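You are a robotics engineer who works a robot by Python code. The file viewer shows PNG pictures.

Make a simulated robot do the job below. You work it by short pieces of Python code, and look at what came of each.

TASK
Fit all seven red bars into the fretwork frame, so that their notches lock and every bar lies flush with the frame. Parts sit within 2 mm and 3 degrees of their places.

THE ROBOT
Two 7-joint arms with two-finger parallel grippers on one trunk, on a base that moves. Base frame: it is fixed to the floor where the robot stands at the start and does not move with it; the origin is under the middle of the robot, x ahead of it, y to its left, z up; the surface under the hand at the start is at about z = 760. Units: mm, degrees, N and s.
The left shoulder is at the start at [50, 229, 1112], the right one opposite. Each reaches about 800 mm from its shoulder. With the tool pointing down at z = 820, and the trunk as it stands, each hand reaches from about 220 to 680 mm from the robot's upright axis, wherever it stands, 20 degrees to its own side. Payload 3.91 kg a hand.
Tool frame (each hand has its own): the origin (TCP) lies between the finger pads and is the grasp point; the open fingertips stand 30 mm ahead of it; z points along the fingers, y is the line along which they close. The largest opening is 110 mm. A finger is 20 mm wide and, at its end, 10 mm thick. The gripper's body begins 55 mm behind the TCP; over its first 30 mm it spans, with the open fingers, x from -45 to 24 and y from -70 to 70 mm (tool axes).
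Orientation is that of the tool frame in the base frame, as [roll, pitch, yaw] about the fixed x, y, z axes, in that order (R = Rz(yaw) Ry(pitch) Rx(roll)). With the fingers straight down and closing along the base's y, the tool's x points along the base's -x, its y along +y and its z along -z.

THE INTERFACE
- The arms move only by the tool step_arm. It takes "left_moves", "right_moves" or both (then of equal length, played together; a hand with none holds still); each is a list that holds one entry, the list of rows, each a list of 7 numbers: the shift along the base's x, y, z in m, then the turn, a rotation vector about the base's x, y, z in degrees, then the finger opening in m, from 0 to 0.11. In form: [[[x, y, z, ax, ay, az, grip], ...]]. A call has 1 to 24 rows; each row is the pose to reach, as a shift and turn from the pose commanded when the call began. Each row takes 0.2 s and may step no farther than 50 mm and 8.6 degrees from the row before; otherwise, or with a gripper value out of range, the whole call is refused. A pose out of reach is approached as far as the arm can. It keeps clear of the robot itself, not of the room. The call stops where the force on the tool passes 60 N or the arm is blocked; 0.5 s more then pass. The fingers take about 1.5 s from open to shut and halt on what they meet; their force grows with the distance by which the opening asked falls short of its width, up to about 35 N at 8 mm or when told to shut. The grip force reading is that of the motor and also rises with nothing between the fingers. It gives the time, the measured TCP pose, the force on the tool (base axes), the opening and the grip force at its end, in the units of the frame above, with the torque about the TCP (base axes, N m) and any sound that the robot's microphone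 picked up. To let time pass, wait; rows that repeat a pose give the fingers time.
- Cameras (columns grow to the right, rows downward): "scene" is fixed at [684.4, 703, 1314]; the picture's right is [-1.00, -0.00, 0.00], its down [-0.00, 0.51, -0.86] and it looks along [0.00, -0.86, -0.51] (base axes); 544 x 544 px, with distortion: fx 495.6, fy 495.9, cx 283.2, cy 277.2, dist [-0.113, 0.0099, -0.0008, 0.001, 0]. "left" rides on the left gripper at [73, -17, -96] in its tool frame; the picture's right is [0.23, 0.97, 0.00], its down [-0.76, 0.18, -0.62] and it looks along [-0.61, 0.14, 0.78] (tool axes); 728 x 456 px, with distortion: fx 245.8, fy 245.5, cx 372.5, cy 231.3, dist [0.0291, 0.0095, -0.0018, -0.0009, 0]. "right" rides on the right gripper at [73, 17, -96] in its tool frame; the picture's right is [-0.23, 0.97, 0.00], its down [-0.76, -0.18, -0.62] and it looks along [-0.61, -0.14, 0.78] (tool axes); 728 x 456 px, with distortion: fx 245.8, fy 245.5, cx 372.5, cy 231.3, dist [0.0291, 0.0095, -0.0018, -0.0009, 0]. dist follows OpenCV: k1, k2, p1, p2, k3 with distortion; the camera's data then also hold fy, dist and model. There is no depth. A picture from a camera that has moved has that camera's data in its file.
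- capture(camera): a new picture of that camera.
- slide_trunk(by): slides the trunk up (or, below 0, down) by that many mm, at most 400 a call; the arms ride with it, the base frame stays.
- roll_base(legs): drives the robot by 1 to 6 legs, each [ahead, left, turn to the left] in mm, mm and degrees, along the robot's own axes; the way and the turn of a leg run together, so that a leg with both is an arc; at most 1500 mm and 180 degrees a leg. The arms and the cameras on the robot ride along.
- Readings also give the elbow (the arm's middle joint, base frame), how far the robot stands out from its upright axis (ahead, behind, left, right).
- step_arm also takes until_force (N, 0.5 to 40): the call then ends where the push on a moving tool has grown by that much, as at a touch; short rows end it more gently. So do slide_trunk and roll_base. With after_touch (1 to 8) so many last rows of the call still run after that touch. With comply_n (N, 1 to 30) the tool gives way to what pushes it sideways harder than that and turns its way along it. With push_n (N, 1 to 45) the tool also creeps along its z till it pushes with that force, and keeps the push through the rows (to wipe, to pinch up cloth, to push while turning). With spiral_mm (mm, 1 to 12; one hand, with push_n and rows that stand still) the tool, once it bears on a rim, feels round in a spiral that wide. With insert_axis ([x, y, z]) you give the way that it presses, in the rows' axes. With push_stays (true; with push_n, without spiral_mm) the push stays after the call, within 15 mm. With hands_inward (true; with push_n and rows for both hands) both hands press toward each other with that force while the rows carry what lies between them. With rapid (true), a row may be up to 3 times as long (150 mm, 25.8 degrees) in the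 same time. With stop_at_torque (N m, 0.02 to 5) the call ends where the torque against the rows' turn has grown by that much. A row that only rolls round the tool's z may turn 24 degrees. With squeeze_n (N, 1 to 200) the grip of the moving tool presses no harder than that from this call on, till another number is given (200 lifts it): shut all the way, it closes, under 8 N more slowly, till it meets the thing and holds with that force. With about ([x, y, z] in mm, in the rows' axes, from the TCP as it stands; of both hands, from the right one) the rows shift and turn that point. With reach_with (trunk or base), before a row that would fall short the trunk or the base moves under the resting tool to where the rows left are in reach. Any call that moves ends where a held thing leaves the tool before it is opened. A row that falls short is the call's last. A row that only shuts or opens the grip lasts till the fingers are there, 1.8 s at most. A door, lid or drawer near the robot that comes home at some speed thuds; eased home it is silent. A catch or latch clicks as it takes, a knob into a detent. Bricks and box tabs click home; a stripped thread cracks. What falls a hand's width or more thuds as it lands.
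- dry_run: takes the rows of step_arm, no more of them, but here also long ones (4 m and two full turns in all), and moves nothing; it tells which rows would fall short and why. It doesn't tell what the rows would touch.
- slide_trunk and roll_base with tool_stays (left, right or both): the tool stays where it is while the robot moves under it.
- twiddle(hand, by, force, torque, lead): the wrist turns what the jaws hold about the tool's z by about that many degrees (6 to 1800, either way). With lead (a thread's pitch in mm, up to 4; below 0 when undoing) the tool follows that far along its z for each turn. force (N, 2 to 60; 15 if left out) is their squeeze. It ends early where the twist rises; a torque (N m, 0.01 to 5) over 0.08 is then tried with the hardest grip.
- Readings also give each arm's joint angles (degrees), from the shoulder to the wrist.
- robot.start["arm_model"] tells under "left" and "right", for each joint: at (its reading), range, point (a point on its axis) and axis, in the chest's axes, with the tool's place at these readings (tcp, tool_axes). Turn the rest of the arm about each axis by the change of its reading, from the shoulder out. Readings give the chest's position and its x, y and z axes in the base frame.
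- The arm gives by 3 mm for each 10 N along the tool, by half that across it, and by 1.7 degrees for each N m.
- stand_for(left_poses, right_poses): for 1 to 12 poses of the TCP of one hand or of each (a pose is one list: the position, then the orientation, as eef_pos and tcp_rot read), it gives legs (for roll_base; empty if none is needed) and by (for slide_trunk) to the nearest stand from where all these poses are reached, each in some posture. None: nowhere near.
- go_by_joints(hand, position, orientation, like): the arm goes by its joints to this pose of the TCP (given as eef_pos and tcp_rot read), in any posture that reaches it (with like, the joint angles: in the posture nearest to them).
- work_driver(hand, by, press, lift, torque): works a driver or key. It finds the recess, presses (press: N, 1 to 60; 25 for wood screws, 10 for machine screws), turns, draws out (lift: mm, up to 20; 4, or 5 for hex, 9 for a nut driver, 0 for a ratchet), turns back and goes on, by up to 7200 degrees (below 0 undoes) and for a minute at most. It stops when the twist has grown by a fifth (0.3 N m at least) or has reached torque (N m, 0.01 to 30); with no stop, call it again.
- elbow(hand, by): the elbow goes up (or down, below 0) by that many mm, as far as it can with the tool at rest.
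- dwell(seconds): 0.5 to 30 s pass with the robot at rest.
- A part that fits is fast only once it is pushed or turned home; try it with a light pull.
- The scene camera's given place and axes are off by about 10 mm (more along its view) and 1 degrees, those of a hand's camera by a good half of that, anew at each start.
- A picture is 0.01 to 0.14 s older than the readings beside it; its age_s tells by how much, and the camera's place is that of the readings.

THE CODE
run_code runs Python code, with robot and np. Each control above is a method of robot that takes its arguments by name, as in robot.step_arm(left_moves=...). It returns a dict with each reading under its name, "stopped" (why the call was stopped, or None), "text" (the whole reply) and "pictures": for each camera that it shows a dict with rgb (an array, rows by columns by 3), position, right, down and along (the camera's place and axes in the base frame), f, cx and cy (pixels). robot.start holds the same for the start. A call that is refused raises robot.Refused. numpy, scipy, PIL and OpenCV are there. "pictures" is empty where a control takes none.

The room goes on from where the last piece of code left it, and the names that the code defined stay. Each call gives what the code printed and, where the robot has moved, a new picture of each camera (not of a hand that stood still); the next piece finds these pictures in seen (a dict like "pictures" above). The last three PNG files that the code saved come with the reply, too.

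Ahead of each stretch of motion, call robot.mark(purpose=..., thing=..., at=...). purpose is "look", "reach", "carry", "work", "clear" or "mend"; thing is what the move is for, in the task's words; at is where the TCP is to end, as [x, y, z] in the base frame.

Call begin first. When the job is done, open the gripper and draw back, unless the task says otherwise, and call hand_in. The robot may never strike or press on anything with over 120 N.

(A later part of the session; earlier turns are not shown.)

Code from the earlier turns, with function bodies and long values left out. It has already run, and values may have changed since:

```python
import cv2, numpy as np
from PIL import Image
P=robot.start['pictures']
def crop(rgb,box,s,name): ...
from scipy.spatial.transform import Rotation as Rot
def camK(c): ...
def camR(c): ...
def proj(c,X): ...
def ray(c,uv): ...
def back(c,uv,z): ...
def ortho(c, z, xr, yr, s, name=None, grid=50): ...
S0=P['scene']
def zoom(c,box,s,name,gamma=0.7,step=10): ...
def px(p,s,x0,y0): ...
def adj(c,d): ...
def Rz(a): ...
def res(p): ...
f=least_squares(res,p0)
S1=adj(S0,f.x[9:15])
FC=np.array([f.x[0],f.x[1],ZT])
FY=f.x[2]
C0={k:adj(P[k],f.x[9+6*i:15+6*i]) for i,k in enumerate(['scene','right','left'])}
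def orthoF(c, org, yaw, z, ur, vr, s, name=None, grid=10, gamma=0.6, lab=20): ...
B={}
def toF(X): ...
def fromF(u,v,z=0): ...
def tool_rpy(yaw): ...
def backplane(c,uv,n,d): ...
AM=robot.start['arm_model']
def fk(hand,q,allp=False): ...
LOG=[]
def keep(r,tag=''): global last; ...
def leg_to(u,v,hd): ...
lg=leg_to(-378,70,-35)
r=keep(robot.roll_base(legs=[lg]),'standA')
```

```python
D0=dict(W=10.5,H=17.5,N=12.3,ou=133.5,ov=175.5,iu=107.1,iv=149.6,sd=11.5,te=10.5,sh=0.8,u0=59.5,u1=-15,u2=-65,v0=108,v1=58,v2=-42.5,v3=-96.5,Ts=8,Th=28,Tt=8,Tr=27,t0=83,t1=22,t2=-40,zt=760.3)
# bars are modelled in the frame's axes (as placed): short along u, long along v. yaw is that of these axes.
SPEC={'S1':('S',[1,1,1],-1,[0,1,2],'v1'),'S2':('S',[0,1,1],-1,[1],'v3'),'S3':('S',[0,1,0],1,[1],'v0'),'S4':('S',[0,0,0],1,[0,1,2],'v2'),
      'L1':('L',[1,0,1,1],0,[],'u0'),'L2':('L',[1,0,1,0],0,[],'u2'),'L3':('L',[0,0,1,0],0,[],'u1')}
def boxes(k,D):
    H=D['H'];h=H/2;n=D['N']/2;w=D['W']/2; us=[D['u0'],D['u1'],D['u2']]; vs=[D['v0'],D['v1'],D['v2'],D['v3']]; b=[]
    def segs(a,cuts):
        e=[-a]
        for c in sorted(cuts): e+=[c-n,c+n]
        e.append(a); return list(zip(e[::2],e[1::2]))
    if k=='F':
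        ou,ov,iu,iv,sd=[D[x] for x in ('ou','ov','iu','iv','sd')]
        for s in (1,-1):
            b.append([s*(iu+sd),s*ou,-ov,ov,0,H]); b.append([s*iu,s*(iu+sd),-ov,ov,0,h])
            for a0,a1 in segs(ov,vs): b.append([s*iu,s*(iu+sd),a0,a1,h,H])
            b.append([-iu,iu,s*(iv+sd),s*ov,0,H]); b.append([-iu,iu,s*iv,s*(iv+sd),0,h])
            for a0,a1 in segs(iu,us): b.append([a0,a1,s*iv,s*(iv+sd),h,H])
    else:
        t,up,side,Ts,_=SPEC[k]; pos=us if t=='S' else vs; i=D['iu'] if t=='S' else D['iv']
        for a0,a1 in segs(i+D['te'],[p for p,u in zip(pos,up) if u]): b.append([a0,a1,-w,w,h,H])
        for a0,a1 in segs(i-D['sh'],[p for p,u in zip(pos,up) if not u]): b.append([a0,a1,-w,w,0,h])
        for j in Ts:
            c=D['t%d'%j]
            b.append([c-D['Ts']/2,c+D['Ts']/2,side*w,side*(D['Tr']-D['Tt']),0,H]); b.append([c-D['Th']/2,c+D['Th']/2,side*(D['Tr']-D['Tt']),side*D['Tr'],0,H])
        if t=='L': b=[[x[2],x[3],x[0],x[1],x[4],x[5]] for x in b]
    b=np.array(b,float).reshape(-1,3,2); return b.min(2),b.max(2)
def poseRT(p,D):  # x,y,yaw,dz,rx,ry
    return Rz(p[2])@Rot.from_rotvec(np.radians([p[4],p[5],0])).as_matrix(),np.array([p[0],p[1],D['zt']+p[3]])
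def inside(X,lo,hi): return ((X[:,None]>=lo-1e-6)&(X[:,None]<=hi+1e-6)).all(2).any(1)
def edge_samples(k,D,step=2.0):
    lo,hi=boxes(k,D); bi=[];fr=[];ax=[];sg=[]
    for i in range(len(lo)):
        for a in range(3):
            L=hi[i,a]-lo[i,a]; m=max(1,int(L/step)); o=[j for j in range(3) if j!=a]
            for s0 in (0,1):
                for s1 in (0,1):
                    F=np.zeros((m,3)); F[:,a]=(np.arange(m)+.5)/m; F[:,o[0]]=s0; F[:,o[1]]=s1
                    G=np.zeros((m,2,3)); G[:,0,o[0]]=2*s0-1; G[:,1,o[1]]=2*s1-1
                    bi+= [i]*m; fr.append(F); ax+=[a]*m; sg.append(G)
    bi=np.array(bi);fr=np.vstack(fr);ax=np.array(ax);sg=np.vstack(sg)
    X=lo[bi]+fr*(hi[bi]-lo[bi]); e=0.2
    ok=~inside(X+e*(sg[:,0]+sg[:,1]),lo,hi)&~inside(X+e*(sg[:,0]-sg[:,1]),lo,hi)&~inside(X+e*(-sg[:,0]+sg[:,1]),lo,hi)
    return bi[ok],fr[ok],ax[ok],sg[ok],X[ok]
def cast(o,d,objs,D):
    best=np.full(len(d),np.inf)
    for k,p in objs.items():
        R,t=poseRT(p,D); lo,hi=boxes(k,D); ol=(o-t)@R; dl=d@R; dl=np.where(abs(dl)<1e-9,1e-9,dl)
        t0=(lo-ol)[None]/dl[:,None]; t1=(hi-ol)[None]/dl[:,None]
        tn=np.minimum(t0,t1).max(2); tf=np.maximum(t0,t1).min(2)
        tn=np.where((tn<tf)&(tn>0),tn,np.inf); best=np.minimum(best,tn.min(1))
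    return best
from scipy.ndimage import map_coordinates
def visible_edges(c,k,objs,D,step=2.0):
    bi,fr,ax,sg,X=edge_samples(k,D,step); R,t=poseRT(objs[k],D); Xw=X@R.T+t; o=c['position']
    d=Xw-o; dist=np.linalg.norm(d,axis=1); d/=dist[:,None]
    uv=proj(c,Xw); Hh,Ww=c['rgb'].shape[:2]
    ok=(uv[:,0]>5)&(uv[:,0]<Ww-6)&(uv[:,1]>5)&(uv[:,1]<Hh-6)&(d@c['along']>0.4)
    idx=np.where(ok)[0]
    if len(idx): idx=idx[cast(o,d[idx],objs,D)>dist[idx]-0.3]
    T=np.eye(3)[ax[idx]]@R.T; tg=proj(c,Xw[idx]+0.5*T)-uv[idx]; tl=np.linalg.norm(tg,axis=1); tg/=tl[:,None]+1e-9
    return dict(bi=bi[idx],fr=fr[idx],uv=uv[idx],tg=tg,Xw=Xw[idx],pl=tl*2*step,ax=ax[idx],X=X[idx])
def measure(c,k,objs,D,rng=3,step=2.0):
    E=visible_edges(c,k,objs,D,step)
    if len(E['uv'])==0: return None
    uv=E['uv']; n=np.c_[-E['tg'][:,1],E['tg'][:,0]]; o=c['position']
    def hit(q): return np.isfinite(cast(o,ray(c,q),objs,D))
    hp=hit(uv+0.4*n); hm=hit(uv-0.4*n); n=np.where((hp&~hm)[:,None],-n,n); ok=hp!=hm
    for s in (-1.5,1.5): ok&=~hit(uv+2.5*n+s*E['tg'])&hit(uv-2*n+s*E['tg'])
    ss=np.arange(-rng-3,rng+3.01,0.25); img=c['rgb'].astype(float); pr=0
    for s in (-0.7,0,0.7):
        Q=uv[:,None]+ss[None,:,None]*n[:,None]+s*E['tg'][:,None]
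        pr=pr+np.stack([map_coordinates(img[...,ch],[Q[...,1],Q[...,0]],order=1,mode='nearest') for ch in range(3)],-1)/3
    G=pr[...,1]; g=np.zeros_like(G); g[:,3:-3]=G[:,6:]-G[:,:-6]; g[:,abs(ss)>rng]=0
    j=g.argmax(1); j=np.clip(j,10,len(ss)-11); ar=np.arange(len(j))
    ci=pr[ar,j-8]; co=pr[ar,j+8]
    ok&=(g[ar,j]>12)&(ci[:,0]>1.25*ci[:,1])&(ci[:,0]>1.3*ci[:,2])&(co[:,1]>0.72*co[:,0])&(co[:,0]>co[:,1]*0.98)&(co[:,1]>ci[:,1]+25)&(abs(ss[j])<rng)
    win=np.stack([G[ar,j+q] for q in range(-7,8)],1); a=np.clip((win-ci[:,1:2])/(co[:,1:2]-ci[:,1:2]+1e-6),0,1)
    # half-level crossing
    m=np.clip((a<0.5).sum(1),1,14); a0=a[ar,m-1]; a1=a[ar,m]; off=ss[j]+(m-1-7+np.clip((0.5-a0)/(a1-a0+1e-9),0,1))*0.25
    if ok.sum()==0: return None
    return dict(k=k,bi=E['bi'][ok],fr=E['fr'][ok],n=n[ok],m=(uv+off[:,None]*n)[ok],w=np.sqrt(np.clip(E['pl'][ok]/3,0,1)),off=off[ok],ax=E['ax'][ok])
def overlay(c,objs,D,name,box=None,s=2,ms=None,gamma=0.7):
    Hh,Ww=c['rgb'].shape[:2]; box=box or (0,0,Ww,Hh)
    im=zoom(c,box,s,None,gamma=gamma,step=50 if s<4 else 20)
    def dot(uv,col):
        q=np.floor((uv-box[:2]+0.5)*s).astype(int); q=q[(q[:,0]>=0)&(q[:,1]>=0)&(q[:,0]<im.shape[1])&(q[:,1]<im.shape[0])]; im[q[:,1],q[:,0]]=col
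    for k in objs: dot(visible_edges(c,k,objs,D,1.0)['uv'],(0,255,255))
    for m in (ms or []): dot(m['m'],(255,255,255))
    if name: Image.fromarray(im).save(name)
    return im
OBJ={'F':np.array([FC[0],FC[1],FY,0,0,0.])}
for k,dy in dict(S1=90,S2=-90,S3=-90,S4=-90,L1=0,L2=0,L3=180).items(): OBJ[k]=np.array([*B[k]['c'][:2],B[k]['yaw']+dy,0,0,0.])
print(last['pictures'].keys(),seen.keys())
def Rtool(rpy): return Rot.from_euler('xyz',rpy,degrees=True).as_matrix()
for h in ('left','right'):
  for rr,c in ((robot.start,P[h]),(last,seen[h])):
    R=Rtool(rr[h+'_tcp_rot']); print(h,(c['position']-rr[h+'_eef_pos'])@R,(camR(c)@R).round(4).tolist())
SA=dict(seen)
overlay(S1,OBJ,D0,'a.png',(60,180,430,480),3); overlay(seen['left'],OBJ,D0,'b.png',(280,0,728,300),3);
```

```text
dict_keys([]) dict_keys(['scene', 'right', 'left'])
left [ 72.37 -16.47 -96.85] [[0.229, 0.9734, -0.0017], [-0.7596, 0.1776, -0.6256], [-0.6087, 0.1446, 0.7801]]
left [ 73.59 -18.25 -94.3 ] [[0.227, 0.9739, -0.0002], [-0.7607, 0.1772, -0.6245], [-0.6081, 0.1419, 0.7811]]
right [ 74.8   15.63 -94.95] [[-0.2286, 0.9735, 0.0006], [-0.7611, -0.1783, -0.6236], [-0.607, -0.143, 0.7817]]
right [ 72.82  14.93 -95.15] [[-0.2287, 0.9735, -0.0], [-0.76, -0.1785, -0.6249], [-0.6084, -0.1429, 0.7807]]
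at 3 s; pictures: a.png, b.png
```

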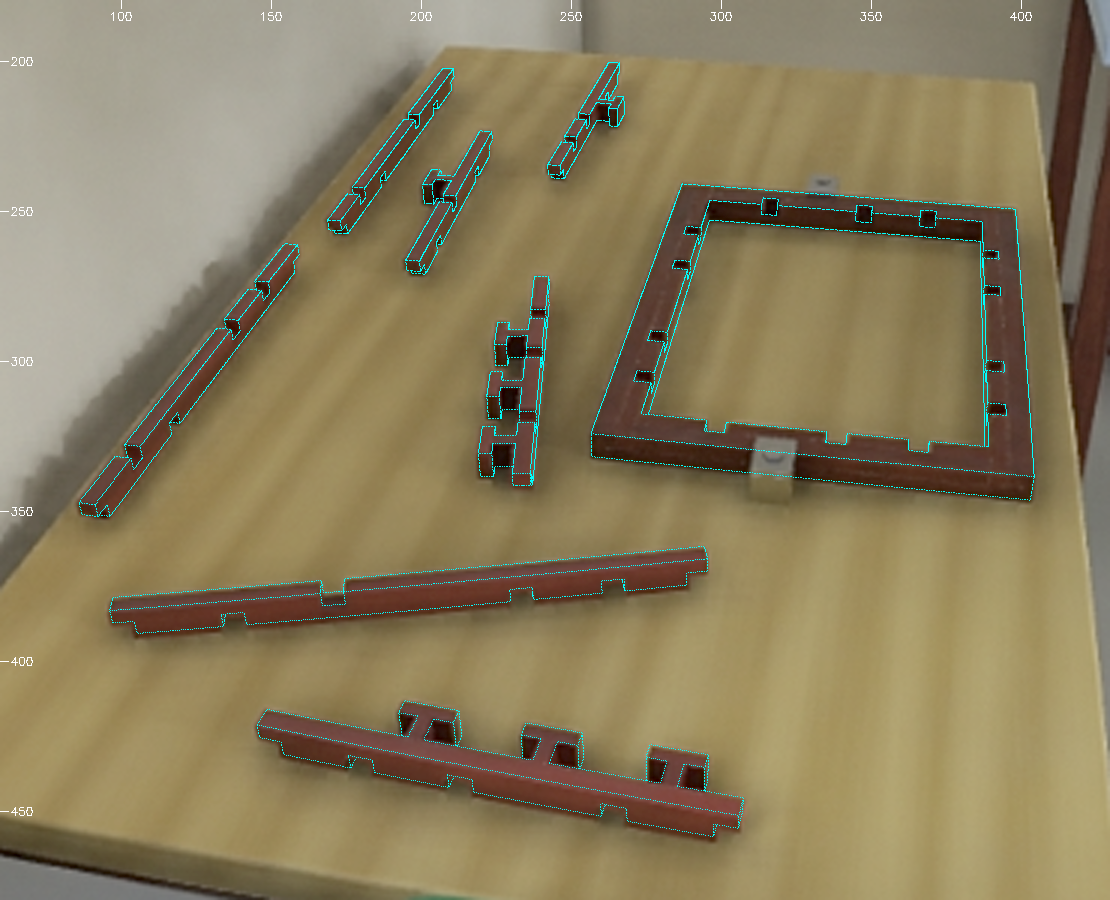

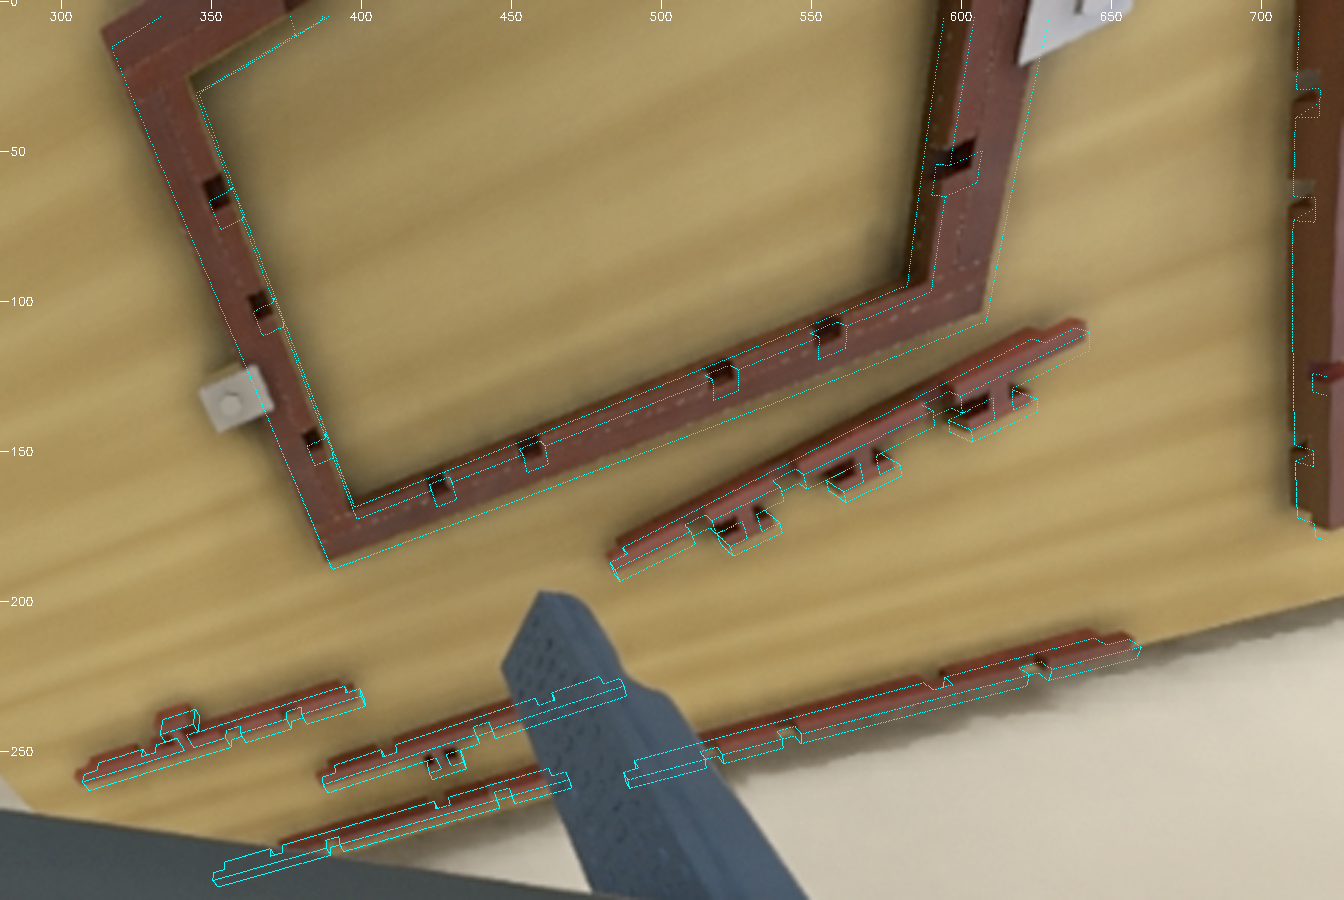

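```python
def orth(M):
    u,s,vt=np.linalg.svd(np.array(M,float)); return u@vt
RCT={'left':orth([[0.2283,0.9736,0],[-0.7604,0.1783,-0.6245],[-0.608,0.1426,0.781]]),'right':orth([[-0.2283,0.9736,0],[-0.7604,-0.1783,-0.6245],[-0.608,-0.1426,0.781]])}
PCT={'left':np.array([73,-17.1,-96.]),'right':np.array([73,17.1,-96.])}
DK=list(D0); PAR={'D':np.array([D0[k] for k in DK],float)}; PRI={'D':(PAR['D'].copy(),np.full(len(DK),2.0))}
def addpar(n,v,mu,sg): PAR[n]=np.array(v,float); PRI[n]=(np.array(mu,float),np.array(sg,float))
for k,p in OBJ.items(): addpar(k,p,p,[20,20,5,.01,.005,.005])
for h in ('left','right'): addpar('he_'+h,np.zeros(6),np.zeros(6),[3.5]*3+[.4]*3)
for h in ('left','right','scene'): addpar('b_'+h,[0],[0],[0.3])
IM={}
def getD(Pp=None): return dict(zip(DK,(Pp or PAR)['D']))
def toolnom(c,h):
    Rt=camR(c).T@RCT[h]; return c['position']-Rt@PCT[h],Rt
def addim(name,cam,c,objs):
    IM[name]=dict(cam=cam,c=c,objs=dict(objs),ms=[])
    pn='c_scene' if cam=='scene' else 'c_'+name; IM[name]['pn']=pn
    if pn not in PAR: addpar(pn,np.zeros(6),np.zeros(6),[7]*3+[.7]*3 if cam=='scene' else [.7]*3+[.08]*3)
def toolof(name,Pp=None):
    Pp=Pp or PAR; I=IM[name]; t,Rt=toolnom(I['c'],I['cam']); d=Pp[I['pn']]
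    return t+d[:3],Rot.from_rotvec(np.radians(d[3:])).as_matrix()@Rt
def camof(name,Pp=None):
    Pp=Pp or PAR; I=IM[name]; c=I['c']; h=I['cam']
    if h=='scene': return adj(c,Pp[I['pn']])
    t,Rt=toolof(name,Pp); e=Pp['he_'+h]; c2=dict(c)
    c2['position']=t+Rt@(PCT[h]+e[:3]); c2['right'],c2['down'],c2['along']=RCT[h]@Rot.from_rotvec(np.radians(e[3:])).as_matrix().T@Rt.T
    return c2
def objsof(name): return {k:PAR[v] for k,v in IM[name]['objs'].items()}
def remeasure(name,rng):
    c=camof(name); o=objsof(name); D=getD()
    IM[name]['ms']=[m for m in (measure(c,k,o,D,rng) for k in o) if m is not None]
def resid(name,m,Pp,c=None):
    I=IM[name]; D=getD(Pp); lo,hi=boxes(m['k'],D); R,t=poseRT(Pp[I['objs'][m['k']]],D)
    X=(lo[m['bi']]+m['fr']*(hi-lo)[m['bi']])@R.T+t
    return ((proj(c or camof(name,Pp),X)-m['m'])*m['n']).sum(1)+Pp['b_'+I['cam']][0]
EXTRA=[]
def solve(names,free=None,iters=3,sig=0.4):
    used=set(['D'])
    for n in names:
        I=IM[n]; used|={I['pn'],'b_'+I['cam']}|set(I['objs'].values())|({'he_'+I['cam']} if I['cam']!='scene' else set())
    for deps,fn in EXTRA:
        if free is None: used|=set(deps)
    fr=[k for k in PAR if k in used and (free is None or k in free)]; off={};N=0
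    for k in fr: off[k]=N; N+=len(PAR[k])
    def jac(deps,fn,r):
        cols=[];ix=[]
        for k in deps:
            if k not in off: continue
            for j in range(len(PAR[k])):
                Pp=dict(PAR); v=PAR[k].copy(); v[j]+=1e-3; Pp[k]=v; cols.append((fn(Pp,k)-r)/1e-3); ix.append(off[k]+j)
        return np.array(cols).T,ix
    for it in range(iters):
        A=np.zeros((N,N)); b=np.zeros(N)
        for k in fr:
            mu,sg=PRI[k]; ix=off[k]+np.arange(len(mu)); A[ix,ix]+=1/sg**2; b[ix]+=(PAR[k]-mu)/sg**2
        for n in names:
            I=IM[n]; c=camof(n)
            for m in I['ms']:
                r=resid(n,m,PAR,c); ob=I['objs'][m['k']]
                J,ix=jac(['D',ob,I['pn'],'he_'+I['cam'],'b_'+I['cam']],lambda Pp,k:resid(n,m,Pp,c if k in('D',ob) else None),r)
                if not ix: continue
                sc=max(0.5,1.5*np.median(abs(r))); w=m['w']**2/sig**2/(1+(r/sc)**2)
                A[np.ix_(ix,ix)]+=J.T@(J*w[:,None]); b[ix]+=J.T@(w*r)
        for deps,fn in EXTRA:
            if not any(k in off for k in deps): continue
            r=fn(PAR); J,ix=jac(deps,lambda Pp,k:fn(Pp),r); A[np.ix_(ix,ix)]+=J.T@J; b[ix]+=J.T@r
        d=-np.linalg.solve(A,b)
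        for k in fr: PAR[k]=PAR[k]+d[off[k]:off[k]+len(PAR[k])]
    sd=np.sqrt(np.diag(np.linalg.inv(A))); return {k:sd[off[k]:off[k]+len(PAR[k])] for k in fr}
def stats(names):
    for n in names:
        print(n,PAR[IM[n]['pn']],' '.join('%s:%d/%.2f'%(m['k'],len(m['m']),1.48*np.median(abs(resid(n,m,PAR)))) for m in IM[n]['ms']))
CUR={k:k for k in OBJ}
addim('s0','scene',S0,CUR); PAR['c_scene']=f.x[9:15].copy()
addim('l0','left',P['left'],CUR); addim('r0','right',P['right'],CUR); addim('l1','left',SA['left'],CUR); addim('r1','right',SA['right'],CUR)
import time; t0=time.time()
for rng in (7,5,3,2):
    for n in IM: remeasure(n,rng if n!='s0' else min(rng,3))
    sd=solve(list(IM))
stats(IM); print({k:round(float(v),2) for k,v in getD().items()})
for k in PAR:
    if k!='D' and not k.startswith('c_'): print(k,PAR[k],sd[k])
print(time.time()-t0)
overlay(camof('l1'),objsof('l1'),getD(),'a.png',(280,0,728,300),3,IM['l1']['ms']);
```

```text
s0 [ 4.5  -1.78 -6.81 -0.16  0.04 -0.22] F:1001/0.14 S1:139/0.15 S2:197/0.12 S3:234/0.20 S4:252/0.13 L1:236/0.17 L2:250/0.14 L3:301/0.10
l0 [-0.64 -0.26  0.13  0.02  0.02 -0.06] F:662/0.13 S1:227/0.16 S2:175/0.13 S3:6/0.14 S4:191/0.11 L2:58/0.19 L3:92/0.19
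r0 [-0.02  0.33 -0.12 -0.03  0.03  0.02] F:650/0.12 S1:6/0.62 S2:87/0.21 S4:230/0.11 L3:71/0.09
l1 [ 0.73 -0.11 -0.1  -0.02  0.    0.04] F:477/0.16 S1:262/0.14 S2:234/0.10 S3:149/0.10 L1:159/0.13 L2:172/0.12 L3:127/0.10
r1 [-0.09  0.03  0.13 -0.   -0.02 -0.04] F:145/0.15 S2:109/0.10 S3:84/0.10 L2:74/0.11
{'W': 11.54, 'H': 19.84, 'N': 13.4, 'ou': 133.38, 'ov': 175.33, 'iu': 107.92, 'iv': 149.98, 'sd': 10.53, 'te': 9.52, 'sh': 0.8, 'u0': 57.69, 'u1': -16.15, 'u2': -65.94, 'v0': 108.0, 'v1': 57.79, 'v2': -41.63, 'v3': -95.79, 'Ts': 7.64, 'Th': 27.02, 'Tt': 8.62, 'Tr': 27.69, 't0': 82.69, 't1': 20.86, 't2': -40.71, 'zt': 760.45}
F [ 574.42 -186.31   -9.73   -0.     -0.      0.  ] [1.72 1.74 0.18 0.01 0.   0.  ]
S1 [ 776.3  -112.74   90.84   -0.      0.      0.  ] [2.29 2.32 0.19 0.01 0.   0.  ]
S2 [ 760.26 -532.46 -100.62    0.      0.      0.  ] [2.37 2.4  0.2  0.01 0.   0.  ]
S3 [ 861.12 -369.92  -97.7    -0.     -0.      0.  ] [2.53 2.56 0.21 0.01 0.   0.  ]
S4 [ 769.69  225.5  -193.2     0.     -0.     -0.  ] [2.68 2.69 0.19 0.01 0.   0.  ]
L1 [ 997.64 -121.92   -9.47   -0.     -0.     -0.  ] [2.92 2.96 0.19 0.01 0.   0.  ]
L2 [ 922.92 -476.3    -8.78    0.     -0.      0.  ] [2.77 2.82 0.2  0.01 0.   0.  ]
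L3 [824.64  99.41  98.1    0.     0.    -0.  ] [2.63 2.64 0.18 0.01 0.   0.  ]
he_left [ 1.1   4.61 -0.84 -0.26  0.01  0.32] [1.49 1.48 1.77 0.06 0.07 0.18]
he_right [ 2.77  7.35 -0.37  0.39  0.4   0.27] [1.24 1.25 1.7  0.07 0.07 0.18]
b_left [-0.12] [0.04]
b_right [-0.21] [0.04]
b_scene [-0.12] [0.04]
16.843753337860107
at 3 s; pictures: a.png
```

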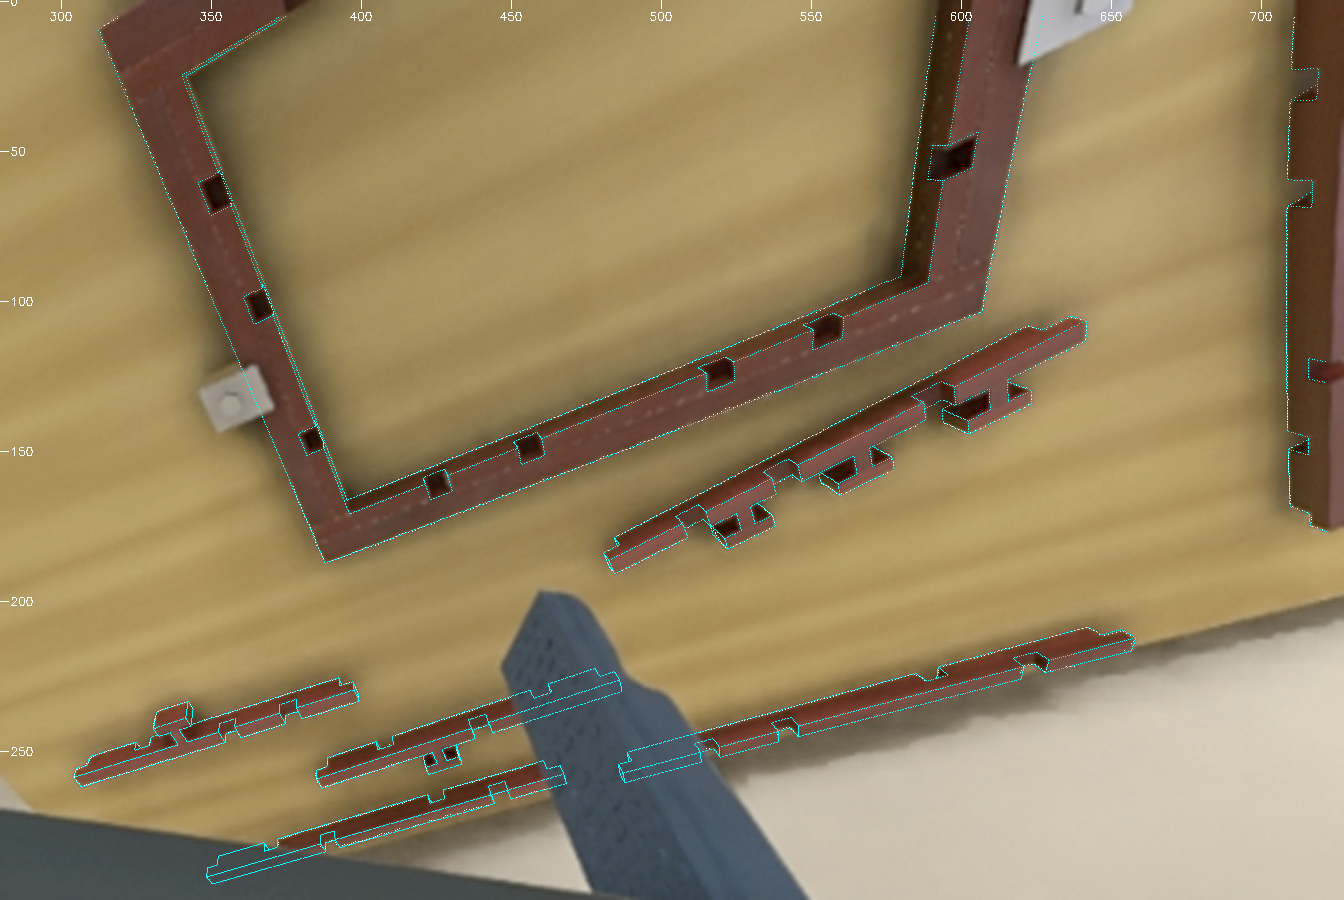

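```python
def camtool(h,c,Pp=None):
    e=(Pp or PAR)['he_'+h]; c2=dict(c); c2['position']=PCT[h]+e[:3]; c2['right'],c2['down'],c2['along']=RCT[h]@Rot.from_rotvec(np.radians(e[3:])).as_matrix().T; return c2
for h,nm in (('left','a.png'),('right','b.png')):
    c=camtool(h,SA[h]); box=(160,140,560,320); s=3; im=zoom(c,box,s,None,step=20)
    g=last[h+'_finger_gap']/2
    for sy in (-1,1):
        pts=proj(c,[[10,sy*g,-30],[10,sy*g,30],[-10,sy*g,30],[-10,sy*g,-30]]); print(h,sy,pts[1:3].tolist())
        cv2.polylines(im,[((pts-box[:2]+.5)*s).astype(np.int32)],False,(0,255,255),1)
    Image.fromarray(im).save(nm)
c=camtool('right',SA['right'])
for x in (10,15,20,24): print(x,backplane(c,[(155,324),(563,267),(89,407),(637,348),(601,256),(617,287),(651,332)],[1,0,0],x).round(0).tolist())
```

```text
left -1 [[266.50256885728334, 160.22445572660973], [268.0502921266569, 192.549814051687]]
left 1 [[457.59835648045066, 199.64375905659205], [444.11252888036404, 225.57046607136994]]
right -1 [[272.76251310705186, 208.14519686871705], [287.4160169065034, 233.07493668276956]]
right 1 [[457.0114599590988, 169.4409534950418], [457.77844473753623, 200.41944995165608]]
10 [[10.0, -77.0, -43.0], [10.0, 66.0, -44.0], [10.0, -76.0, -69.0], [10.0, 67.0, -68.0], [10.0, 77.0, -42.0], [10.0, 74.0, -53.0], [10.0, 72.0, -65.0]]
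15 [[15.0, -69.0, -47.0], [15.0, 63.0, -48.0], [15.0, -68.0, -71.0], [15.0, 64.0, -70.0], [15.0, 73.0, -46.0], [15.0, 70.0, -56.0], [15.0, 68.0, -67.0]]
20 [[20.0, -61.0, -52.0], [20.0, 60.0, -52.0], [20.0, -61.0, -73.0], [20.0, 60.0, -72.0], [20.0, 69.0, -51.0], [20.0, 66.0, -60.0], [20.0, 65.0, -70.0]]
24 [[24.0, -55.0, -55.0], [24.0, 57.0, -56.0], [24.0, -54.0, -75.0], [24.0, 58.0, -74.0], [24.0, 66.0, -54.0], [24.0, 63.0, -62.0], [24.0, 62.0, -72.0]]
at 3 s; pictures: a.png, b.png
```

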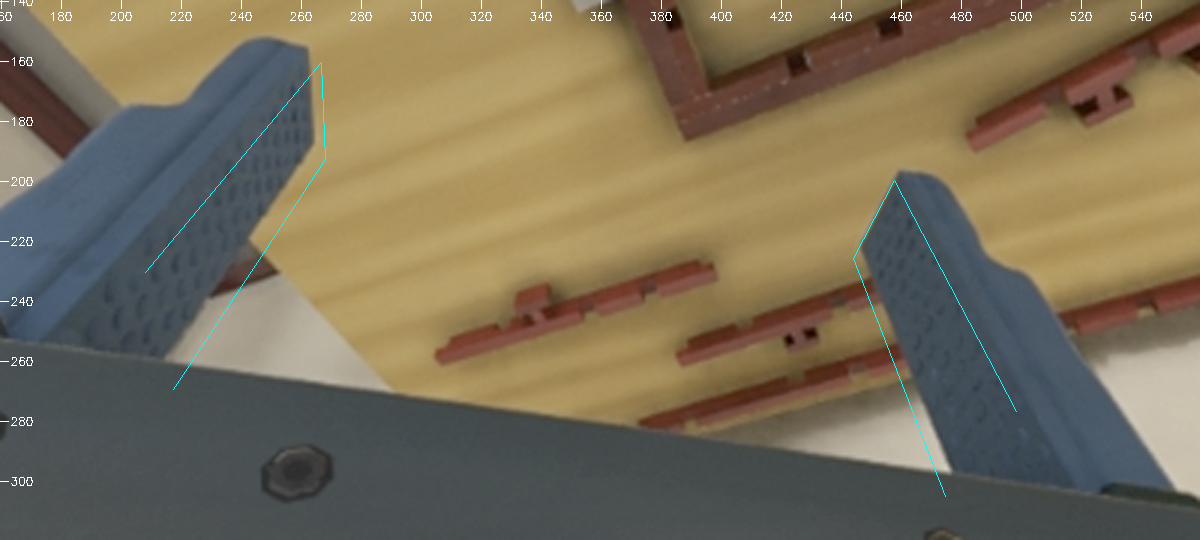

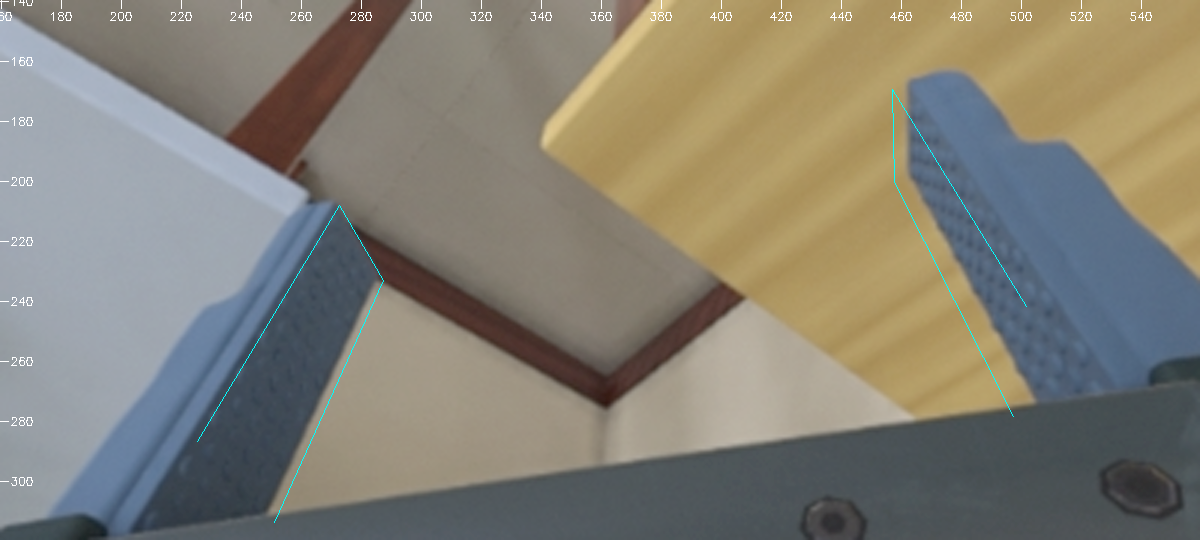

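```python
print('wall',toF(back(camof('r1'),[(362,265),(400,235)],0)))
from scipy.spatial.transform import Slerp
from scipy.ndimage import gaussian_filter1d
RD=np.diag([-1.,1,-1])
def Rpsi(psi): return Rz(psi)@RD
def psi_of(R): return np.degrees(np.arctan2(-R[0,1],R[1,1]))
def reading(h,r=None):
    r=r or last; return np.array(r[h+'_eef_pos'],float),Rtool(r[h+'_tcp_rot'])
def rv(R): return np.degrees(Rot.from_matrix(R).as_rotvec())
def RV(v): return Rot.from_rotvec(np.radians(v)).as_matrix()
def make_rows(p0,R0,g0,wps,vmax=42,wmax=7.8,sm=0.9,nmin=3):
    # wps: (pos, R, grip mm, turn sense hint in deg or None); yaw is unwrapped, lean is kept as a small rotation vector
    def dec(R): ps=psi_of(R); return ps,rv(R@Rpsi(ps).T)
    ps,ln=dec(R0); K=[np.r_[p0,ps,ln,g0]]
    for w in wps:
        q,ln=dec(w[1]); hint=w[3] if len(w)>3 else 0; ps=ps+hint+((q-ps-hint+180)%360-180); K.append(np.r_[w[0],ps,ln,w[2]])
    K=np.array(K); d=np.diff(K,axis=0)
    T=np.r_[0,np.cumsum(np.maximum(np.maximum(np.linalg.norm(d[:,:3],axis=1)/vmax,np.linalg.norm(d[:,3:7],axis=1)/wmax),1e-3))]
    tt=np.linspace(0,T[-1],401); Q=np.stack([np.interp(tt,T,K[:,j]) for j in range(8)],1)
    if len(wps)>1 and sm>0:
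        E=np.vstack([2*Q[0]-Q[:0:-1],Q,2*Q[-1]-Q[-2::-1]]); Q=gaussian_filter1d(E,sm/T[-1]*400,axis=0)[400:801]
    n=max(nmin,int(np.ceil(T[-1]+1.8))); n=min(n,24) if T[-1]<=23.2 else n
    v=np.minimum(1,np.minimum(np.arange(n)+1,np.arange(n)[::-1]+1)/2.7); s=np.cumsum(v)/v.sum()*T[-1]
    rows=[];poses=[]
    for x in s:
        q=np.array([np.interp(x,tt,Q[:,j]) for j in range(8)]); R=RV(q[4:7])@Rpsi(q[3]); poses.append((q[:3],R))
        rows.append([*map(float,(q[:3]-p0)/1000),*map(float,rv(R@R0.T)),float(np.clip(q[7],0,110)/1000)])
    return rows,poses
def brief(r,h):
    print('t',r['clock'],'stopped',r['stopped'],'| pos',r[h+'_eef_pos'],'rot',r[h+'_tcp_rot'],'F',r[h+'_contact_force'],'M',r[h+'_wrist_torque'],'gap',r[h+'_finger_gap'],r[h+'_gripper_force'],'q',r[h+'_joint angles'],'elb',r[h+'_elbow'],'base',r['robot x, y, heading'],'chest z',r['chest position'][2])
    for l in r['text'].split('\n'):
        if not l.startswith(('clock','left_','right_','trunk travel','robot x','stands out','chest')): print('  >',l)
def step(h,rows,tag='',**kw):
    r=keep(robot.step_arm(**{h+'_moves':[rows]},**kw),tag); brief(r,h); return r
def dry(h,rows): print(robot.dry_run(**{h+'_moves':[rows]})['text'])
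def onbar(pn,u,v,z):
    R,t=poseRT(PAR[pn],getD()); return R@np.array([u,v,z])+t
GR={'S1':(21,-11),'S2':(21,-11),'S4':(21,11),'S3':(-41,0),'L1':(0,0),'L2':(0,0),'L3':(0,0)}
p0,R0=toolof('l1'); tgt=onbar('S1',*GR['S1'],100)
rows,_=make_rows(p0,R0,110,[(tgt,Rpsi(PAR['S1'][2]),62)]); print(len(rows),rows[-1]); dry('left',rows)
```

```text
wall [[  444.9  -1243.53  -777.7 ]
 [  455.56  -900.93  -777.7 ]]
20 [0.2585473313130096, 0.23748436063555942, -0.2416494456185445, 0.005010529023390816, 0.01890747014164587, 136.38320992807226, 0.062]
every row is in reach
at 3 s; pictures: scene
```

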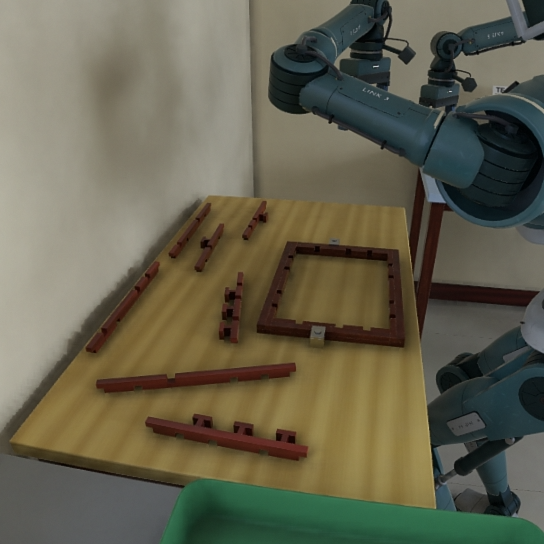

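```python
robot.mark(purpose='reach',thing='red bar 1 (short, all notches up)',at=onbar('S1',*GR['S1'],34).tolist())
r=step('left',rows,'hoverS1'); print(tgt, r['pictures'].keys())
```

```text
t 7.0 stopped None | pos [786.9, -91.4, 860.3] rot [-179.8, -0.3, -89.2] F [-0.6, 0.1, -0.4] M [-0.04, 0.01, 0.0] gap 62.1 0.0 q [90.7, 72.6, -102.5, 102.4, -92.4, 78.3, -13.7] elb [694.5, 188.2, 1110.9] base [211.1, -60.8, -45.6] chest z 1113.3
  > left joints allow a turn about the tool's z of: [150.0, -180.0]
[786.99 -91.58 860.45] dict_keys([])
at 7 s; pictures: scene, left
```

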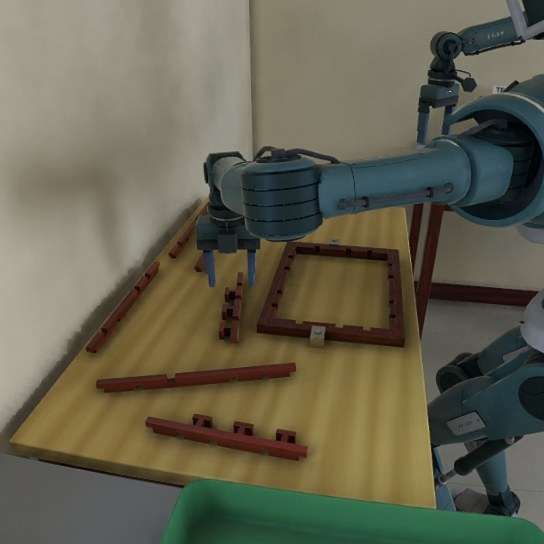

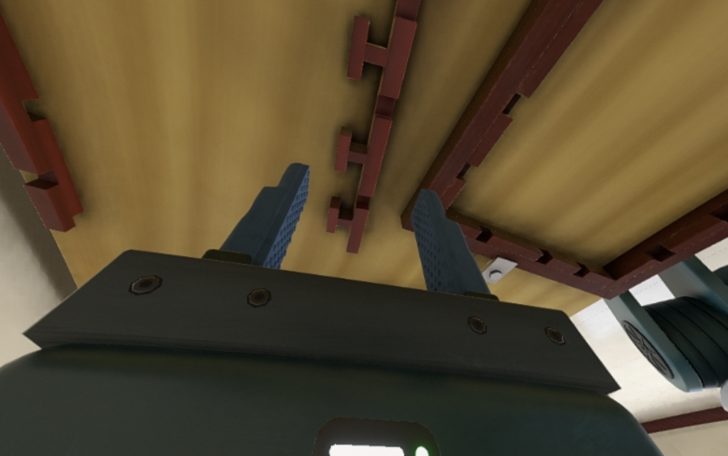

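```python
def newim(name,h,objs=None,rngs=(9,5,3),free=()):
    addim(name,h,seen[h],objs or CUR); IM[name]['r']=last
    if h!='scene':
        t,Rt=toolnom(seen[h],h); p,R=reading(h); d=np.r_[p-t,rv(R@Rt.T)]; IM[name]['dread']=d
        pn=IM[name]['pn']; PRI[pn]=(np.zeros(6),np.array([5]*3+[1.]*3))
    for rng in rngs:
        remeasure(name,rng); solve([name],free=([IM[name]['pn']] if h!='scene' else [])+list(free))
    remeasure(name,2)
    if h!='scene':
        print('free fit',PAR[pn],'reading-cam',d); PRI[pn]=(d/2,np.array([.55]*3+[.07]*3))
def report():
    print({k:round(float(v),2) for k,v in getD().items()})
    for k in PAR:
        if k!='D' and not k.startswith('c_') and k in sd: print(k,PAR[k],sd[k])
newim('l2','left')
for i in range(2):
    sd=solve(list(IM))
    for n in IM: remeasure(n,2)
stats(IM); report(); print(toolof('l2')[0])
overlay(camof('l2'),objsof('l2'),getD(),'a.png',(300,0,640,300),4,IM['l2']['ms']);
```

```text
free fit [-4.76  2.34  0.19  0.19  0.18 -0.12] reading-cam [ 1.07  0.19  0.46  0.02 -0.03 -0.03]
s0 [ 9.07  1.52 -4.78 -0.14  0.06 -0.28] F:1003/0.15 S1:137/0.16 S2:197/0.12 S3:233/0.19 S4:253/0.13 L1:232/0.17 L2:250/0.12 L3:301/0.11
l0 [-0.59 -0.59  0.51 -0.06  0.05 -0.03] F:668/0.13 S1:226/0.15 S2:175/0.13 S3:6/0.19 S4:191/0.11 L2:57/0.20 L3:92/0.17
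r0 [ 0.19  0.17 -0.15 -0.04  0.02  0.02] F:650/0.12 S1:6/0.54 S2:86/0.20 S4:232/0.10 L3:71/0.10
l1 [ 0.69 -0.    0.08 -0.03  0.06  0.07] F:476/0.17 S1:264/0.15 S2:236/0.11 S3:149/0.10 L1:161/0.15 L2:172/0.11 L3:129/0.11
r1 [-0.08  0.26  0.2   0.01 -0.01 -0.03] F:144/0.13 S2:108/0.10 S3:86/0.10 L2:72/0.11
l2 [ 0.33  0.17 -0.11  0.07  0.08 -0.06] F:278/0.14 S1:63/0.14 L1:24/0.22
{'W': 11.59, 'H': 19.74, 'N': 13.43, 'ou': 133.95, 'ov': 175.98, 'iu': 108.36, 'iv': 150.47, 'sd': 10.56, 'te': 9.58, 'sh': 0.85, 'u0': 57.94, 'u1': -16.2, 'u2': -66.18, 'v0': 108.34, 'v1': 58.19, 'v2': -41.88, 'v3': -96.14, 'Ts': 8.01, 'Th': 27.35, 'Tt': 8.11, 'Tr': 27.83, 't0': 83.1, 't1': 20.96, 't2': -40.96, 'zt': 759.91}
F [ 577.36 -186.45   -9.81   -0.     -0.      0.  ] [0.45 0.46 0.09 0.01 0.   0.  ]
S1 [ 780.07 -112.77   90.8     0.      0.     -0.  ] [0.54 0.58 0.1  0.01 0.   0.  ]
S2 [ 763.53 -534.1  -100.68    0.      0.      0.  ] [0.86 0.85 0.12 0.01 0.   0.  ]
S3 [ 865.01 -371.    -97.77   -0.     -0.      0.  ] [0.78 0.81 0.14 0.01 0.   0.  ]
S4 [ 773.95  226.8  -193.24    0.     -0.      0.  ] [0.74 0.69 0.1  0.01 0.   0.  ]
L1 [1002.45 -121.78   -9.58    0.      0.     -0.  ] [0.82 0.83 0.11 0.01 0.   0.  ]
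L2 [ 926.95 -477.89   -8.86    0.     -0.      0.  ] [0.94 0.99 0.12 0.01 0.   0.  ]
L3 [828.93 100.14  98.08   0.    -0.    -0.  ] [0.68 0.65 0.09 0.01 0.   0.  ]
he_left [-0.8   5.65 -1.31 -0.35 -0.05  0.4 ] [0.53 0.5  1.57 0.05 0.05 0.09]
he_right [ 1.19  7.54 -1.08  0.38  0.39  0.35] [0.82 0.8  1.62 0.07 0.07 0.1 ]
b_left [-0.11] [0.03]
b_right [-0.18] [0.03]
b_scene [-0.09] [0.03]
[786.17 -91.42 859.74]
at 7 s; pictures: a.png
```

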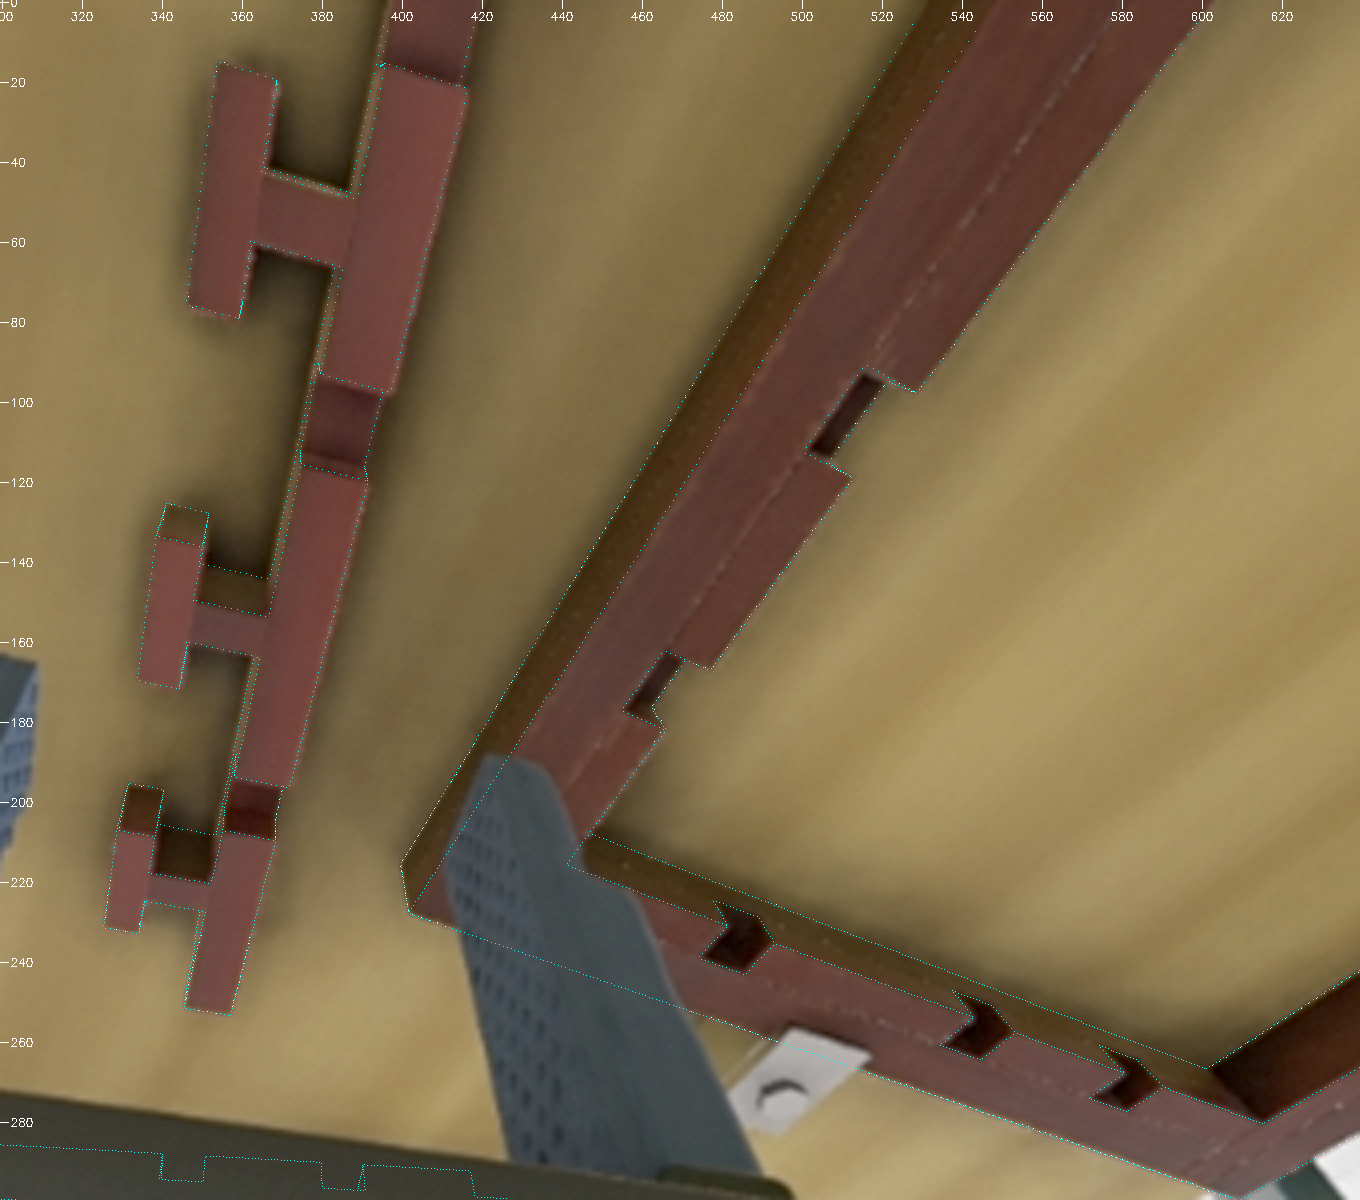

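```python
p0,R0=toolof('l2'); tgt=onbar('S1',*GR['S1'],34.5); Rt=Rpsi(PAR['S1'][2])
rows,_=make_rows(p0,R0,62,[(tgt+[0,0,30],Rt,54),(tgt,Rt,50)],vmax=22,sm=0.5)
rows.append(rows[-1][:6]+[0.0]); print(len(rows),tgt)
r=step('left',rows,'gripS1')
```

```text
6 [790.78 -91.61 794.41]
t 9.1 stopped None | pos [791.2, -93.7, 796.2] rot [179.8, 0.2, -89.2] F [1.0, 0.6, 0.0] M [-0.05, 0.01, 0.01] gap 33.0 35.5 q [83.0, 68.9, -104.6, 97.0, -95.1, 69.8, -14.5] elb [698.2, 174.3, 1092.9] base [211.1, -60.8, -45.6] chest z 1113.3
  > left joints allow a turn about the tool's z of: [150.0, -180.0]
at 9 s; pictures: scene, left
```

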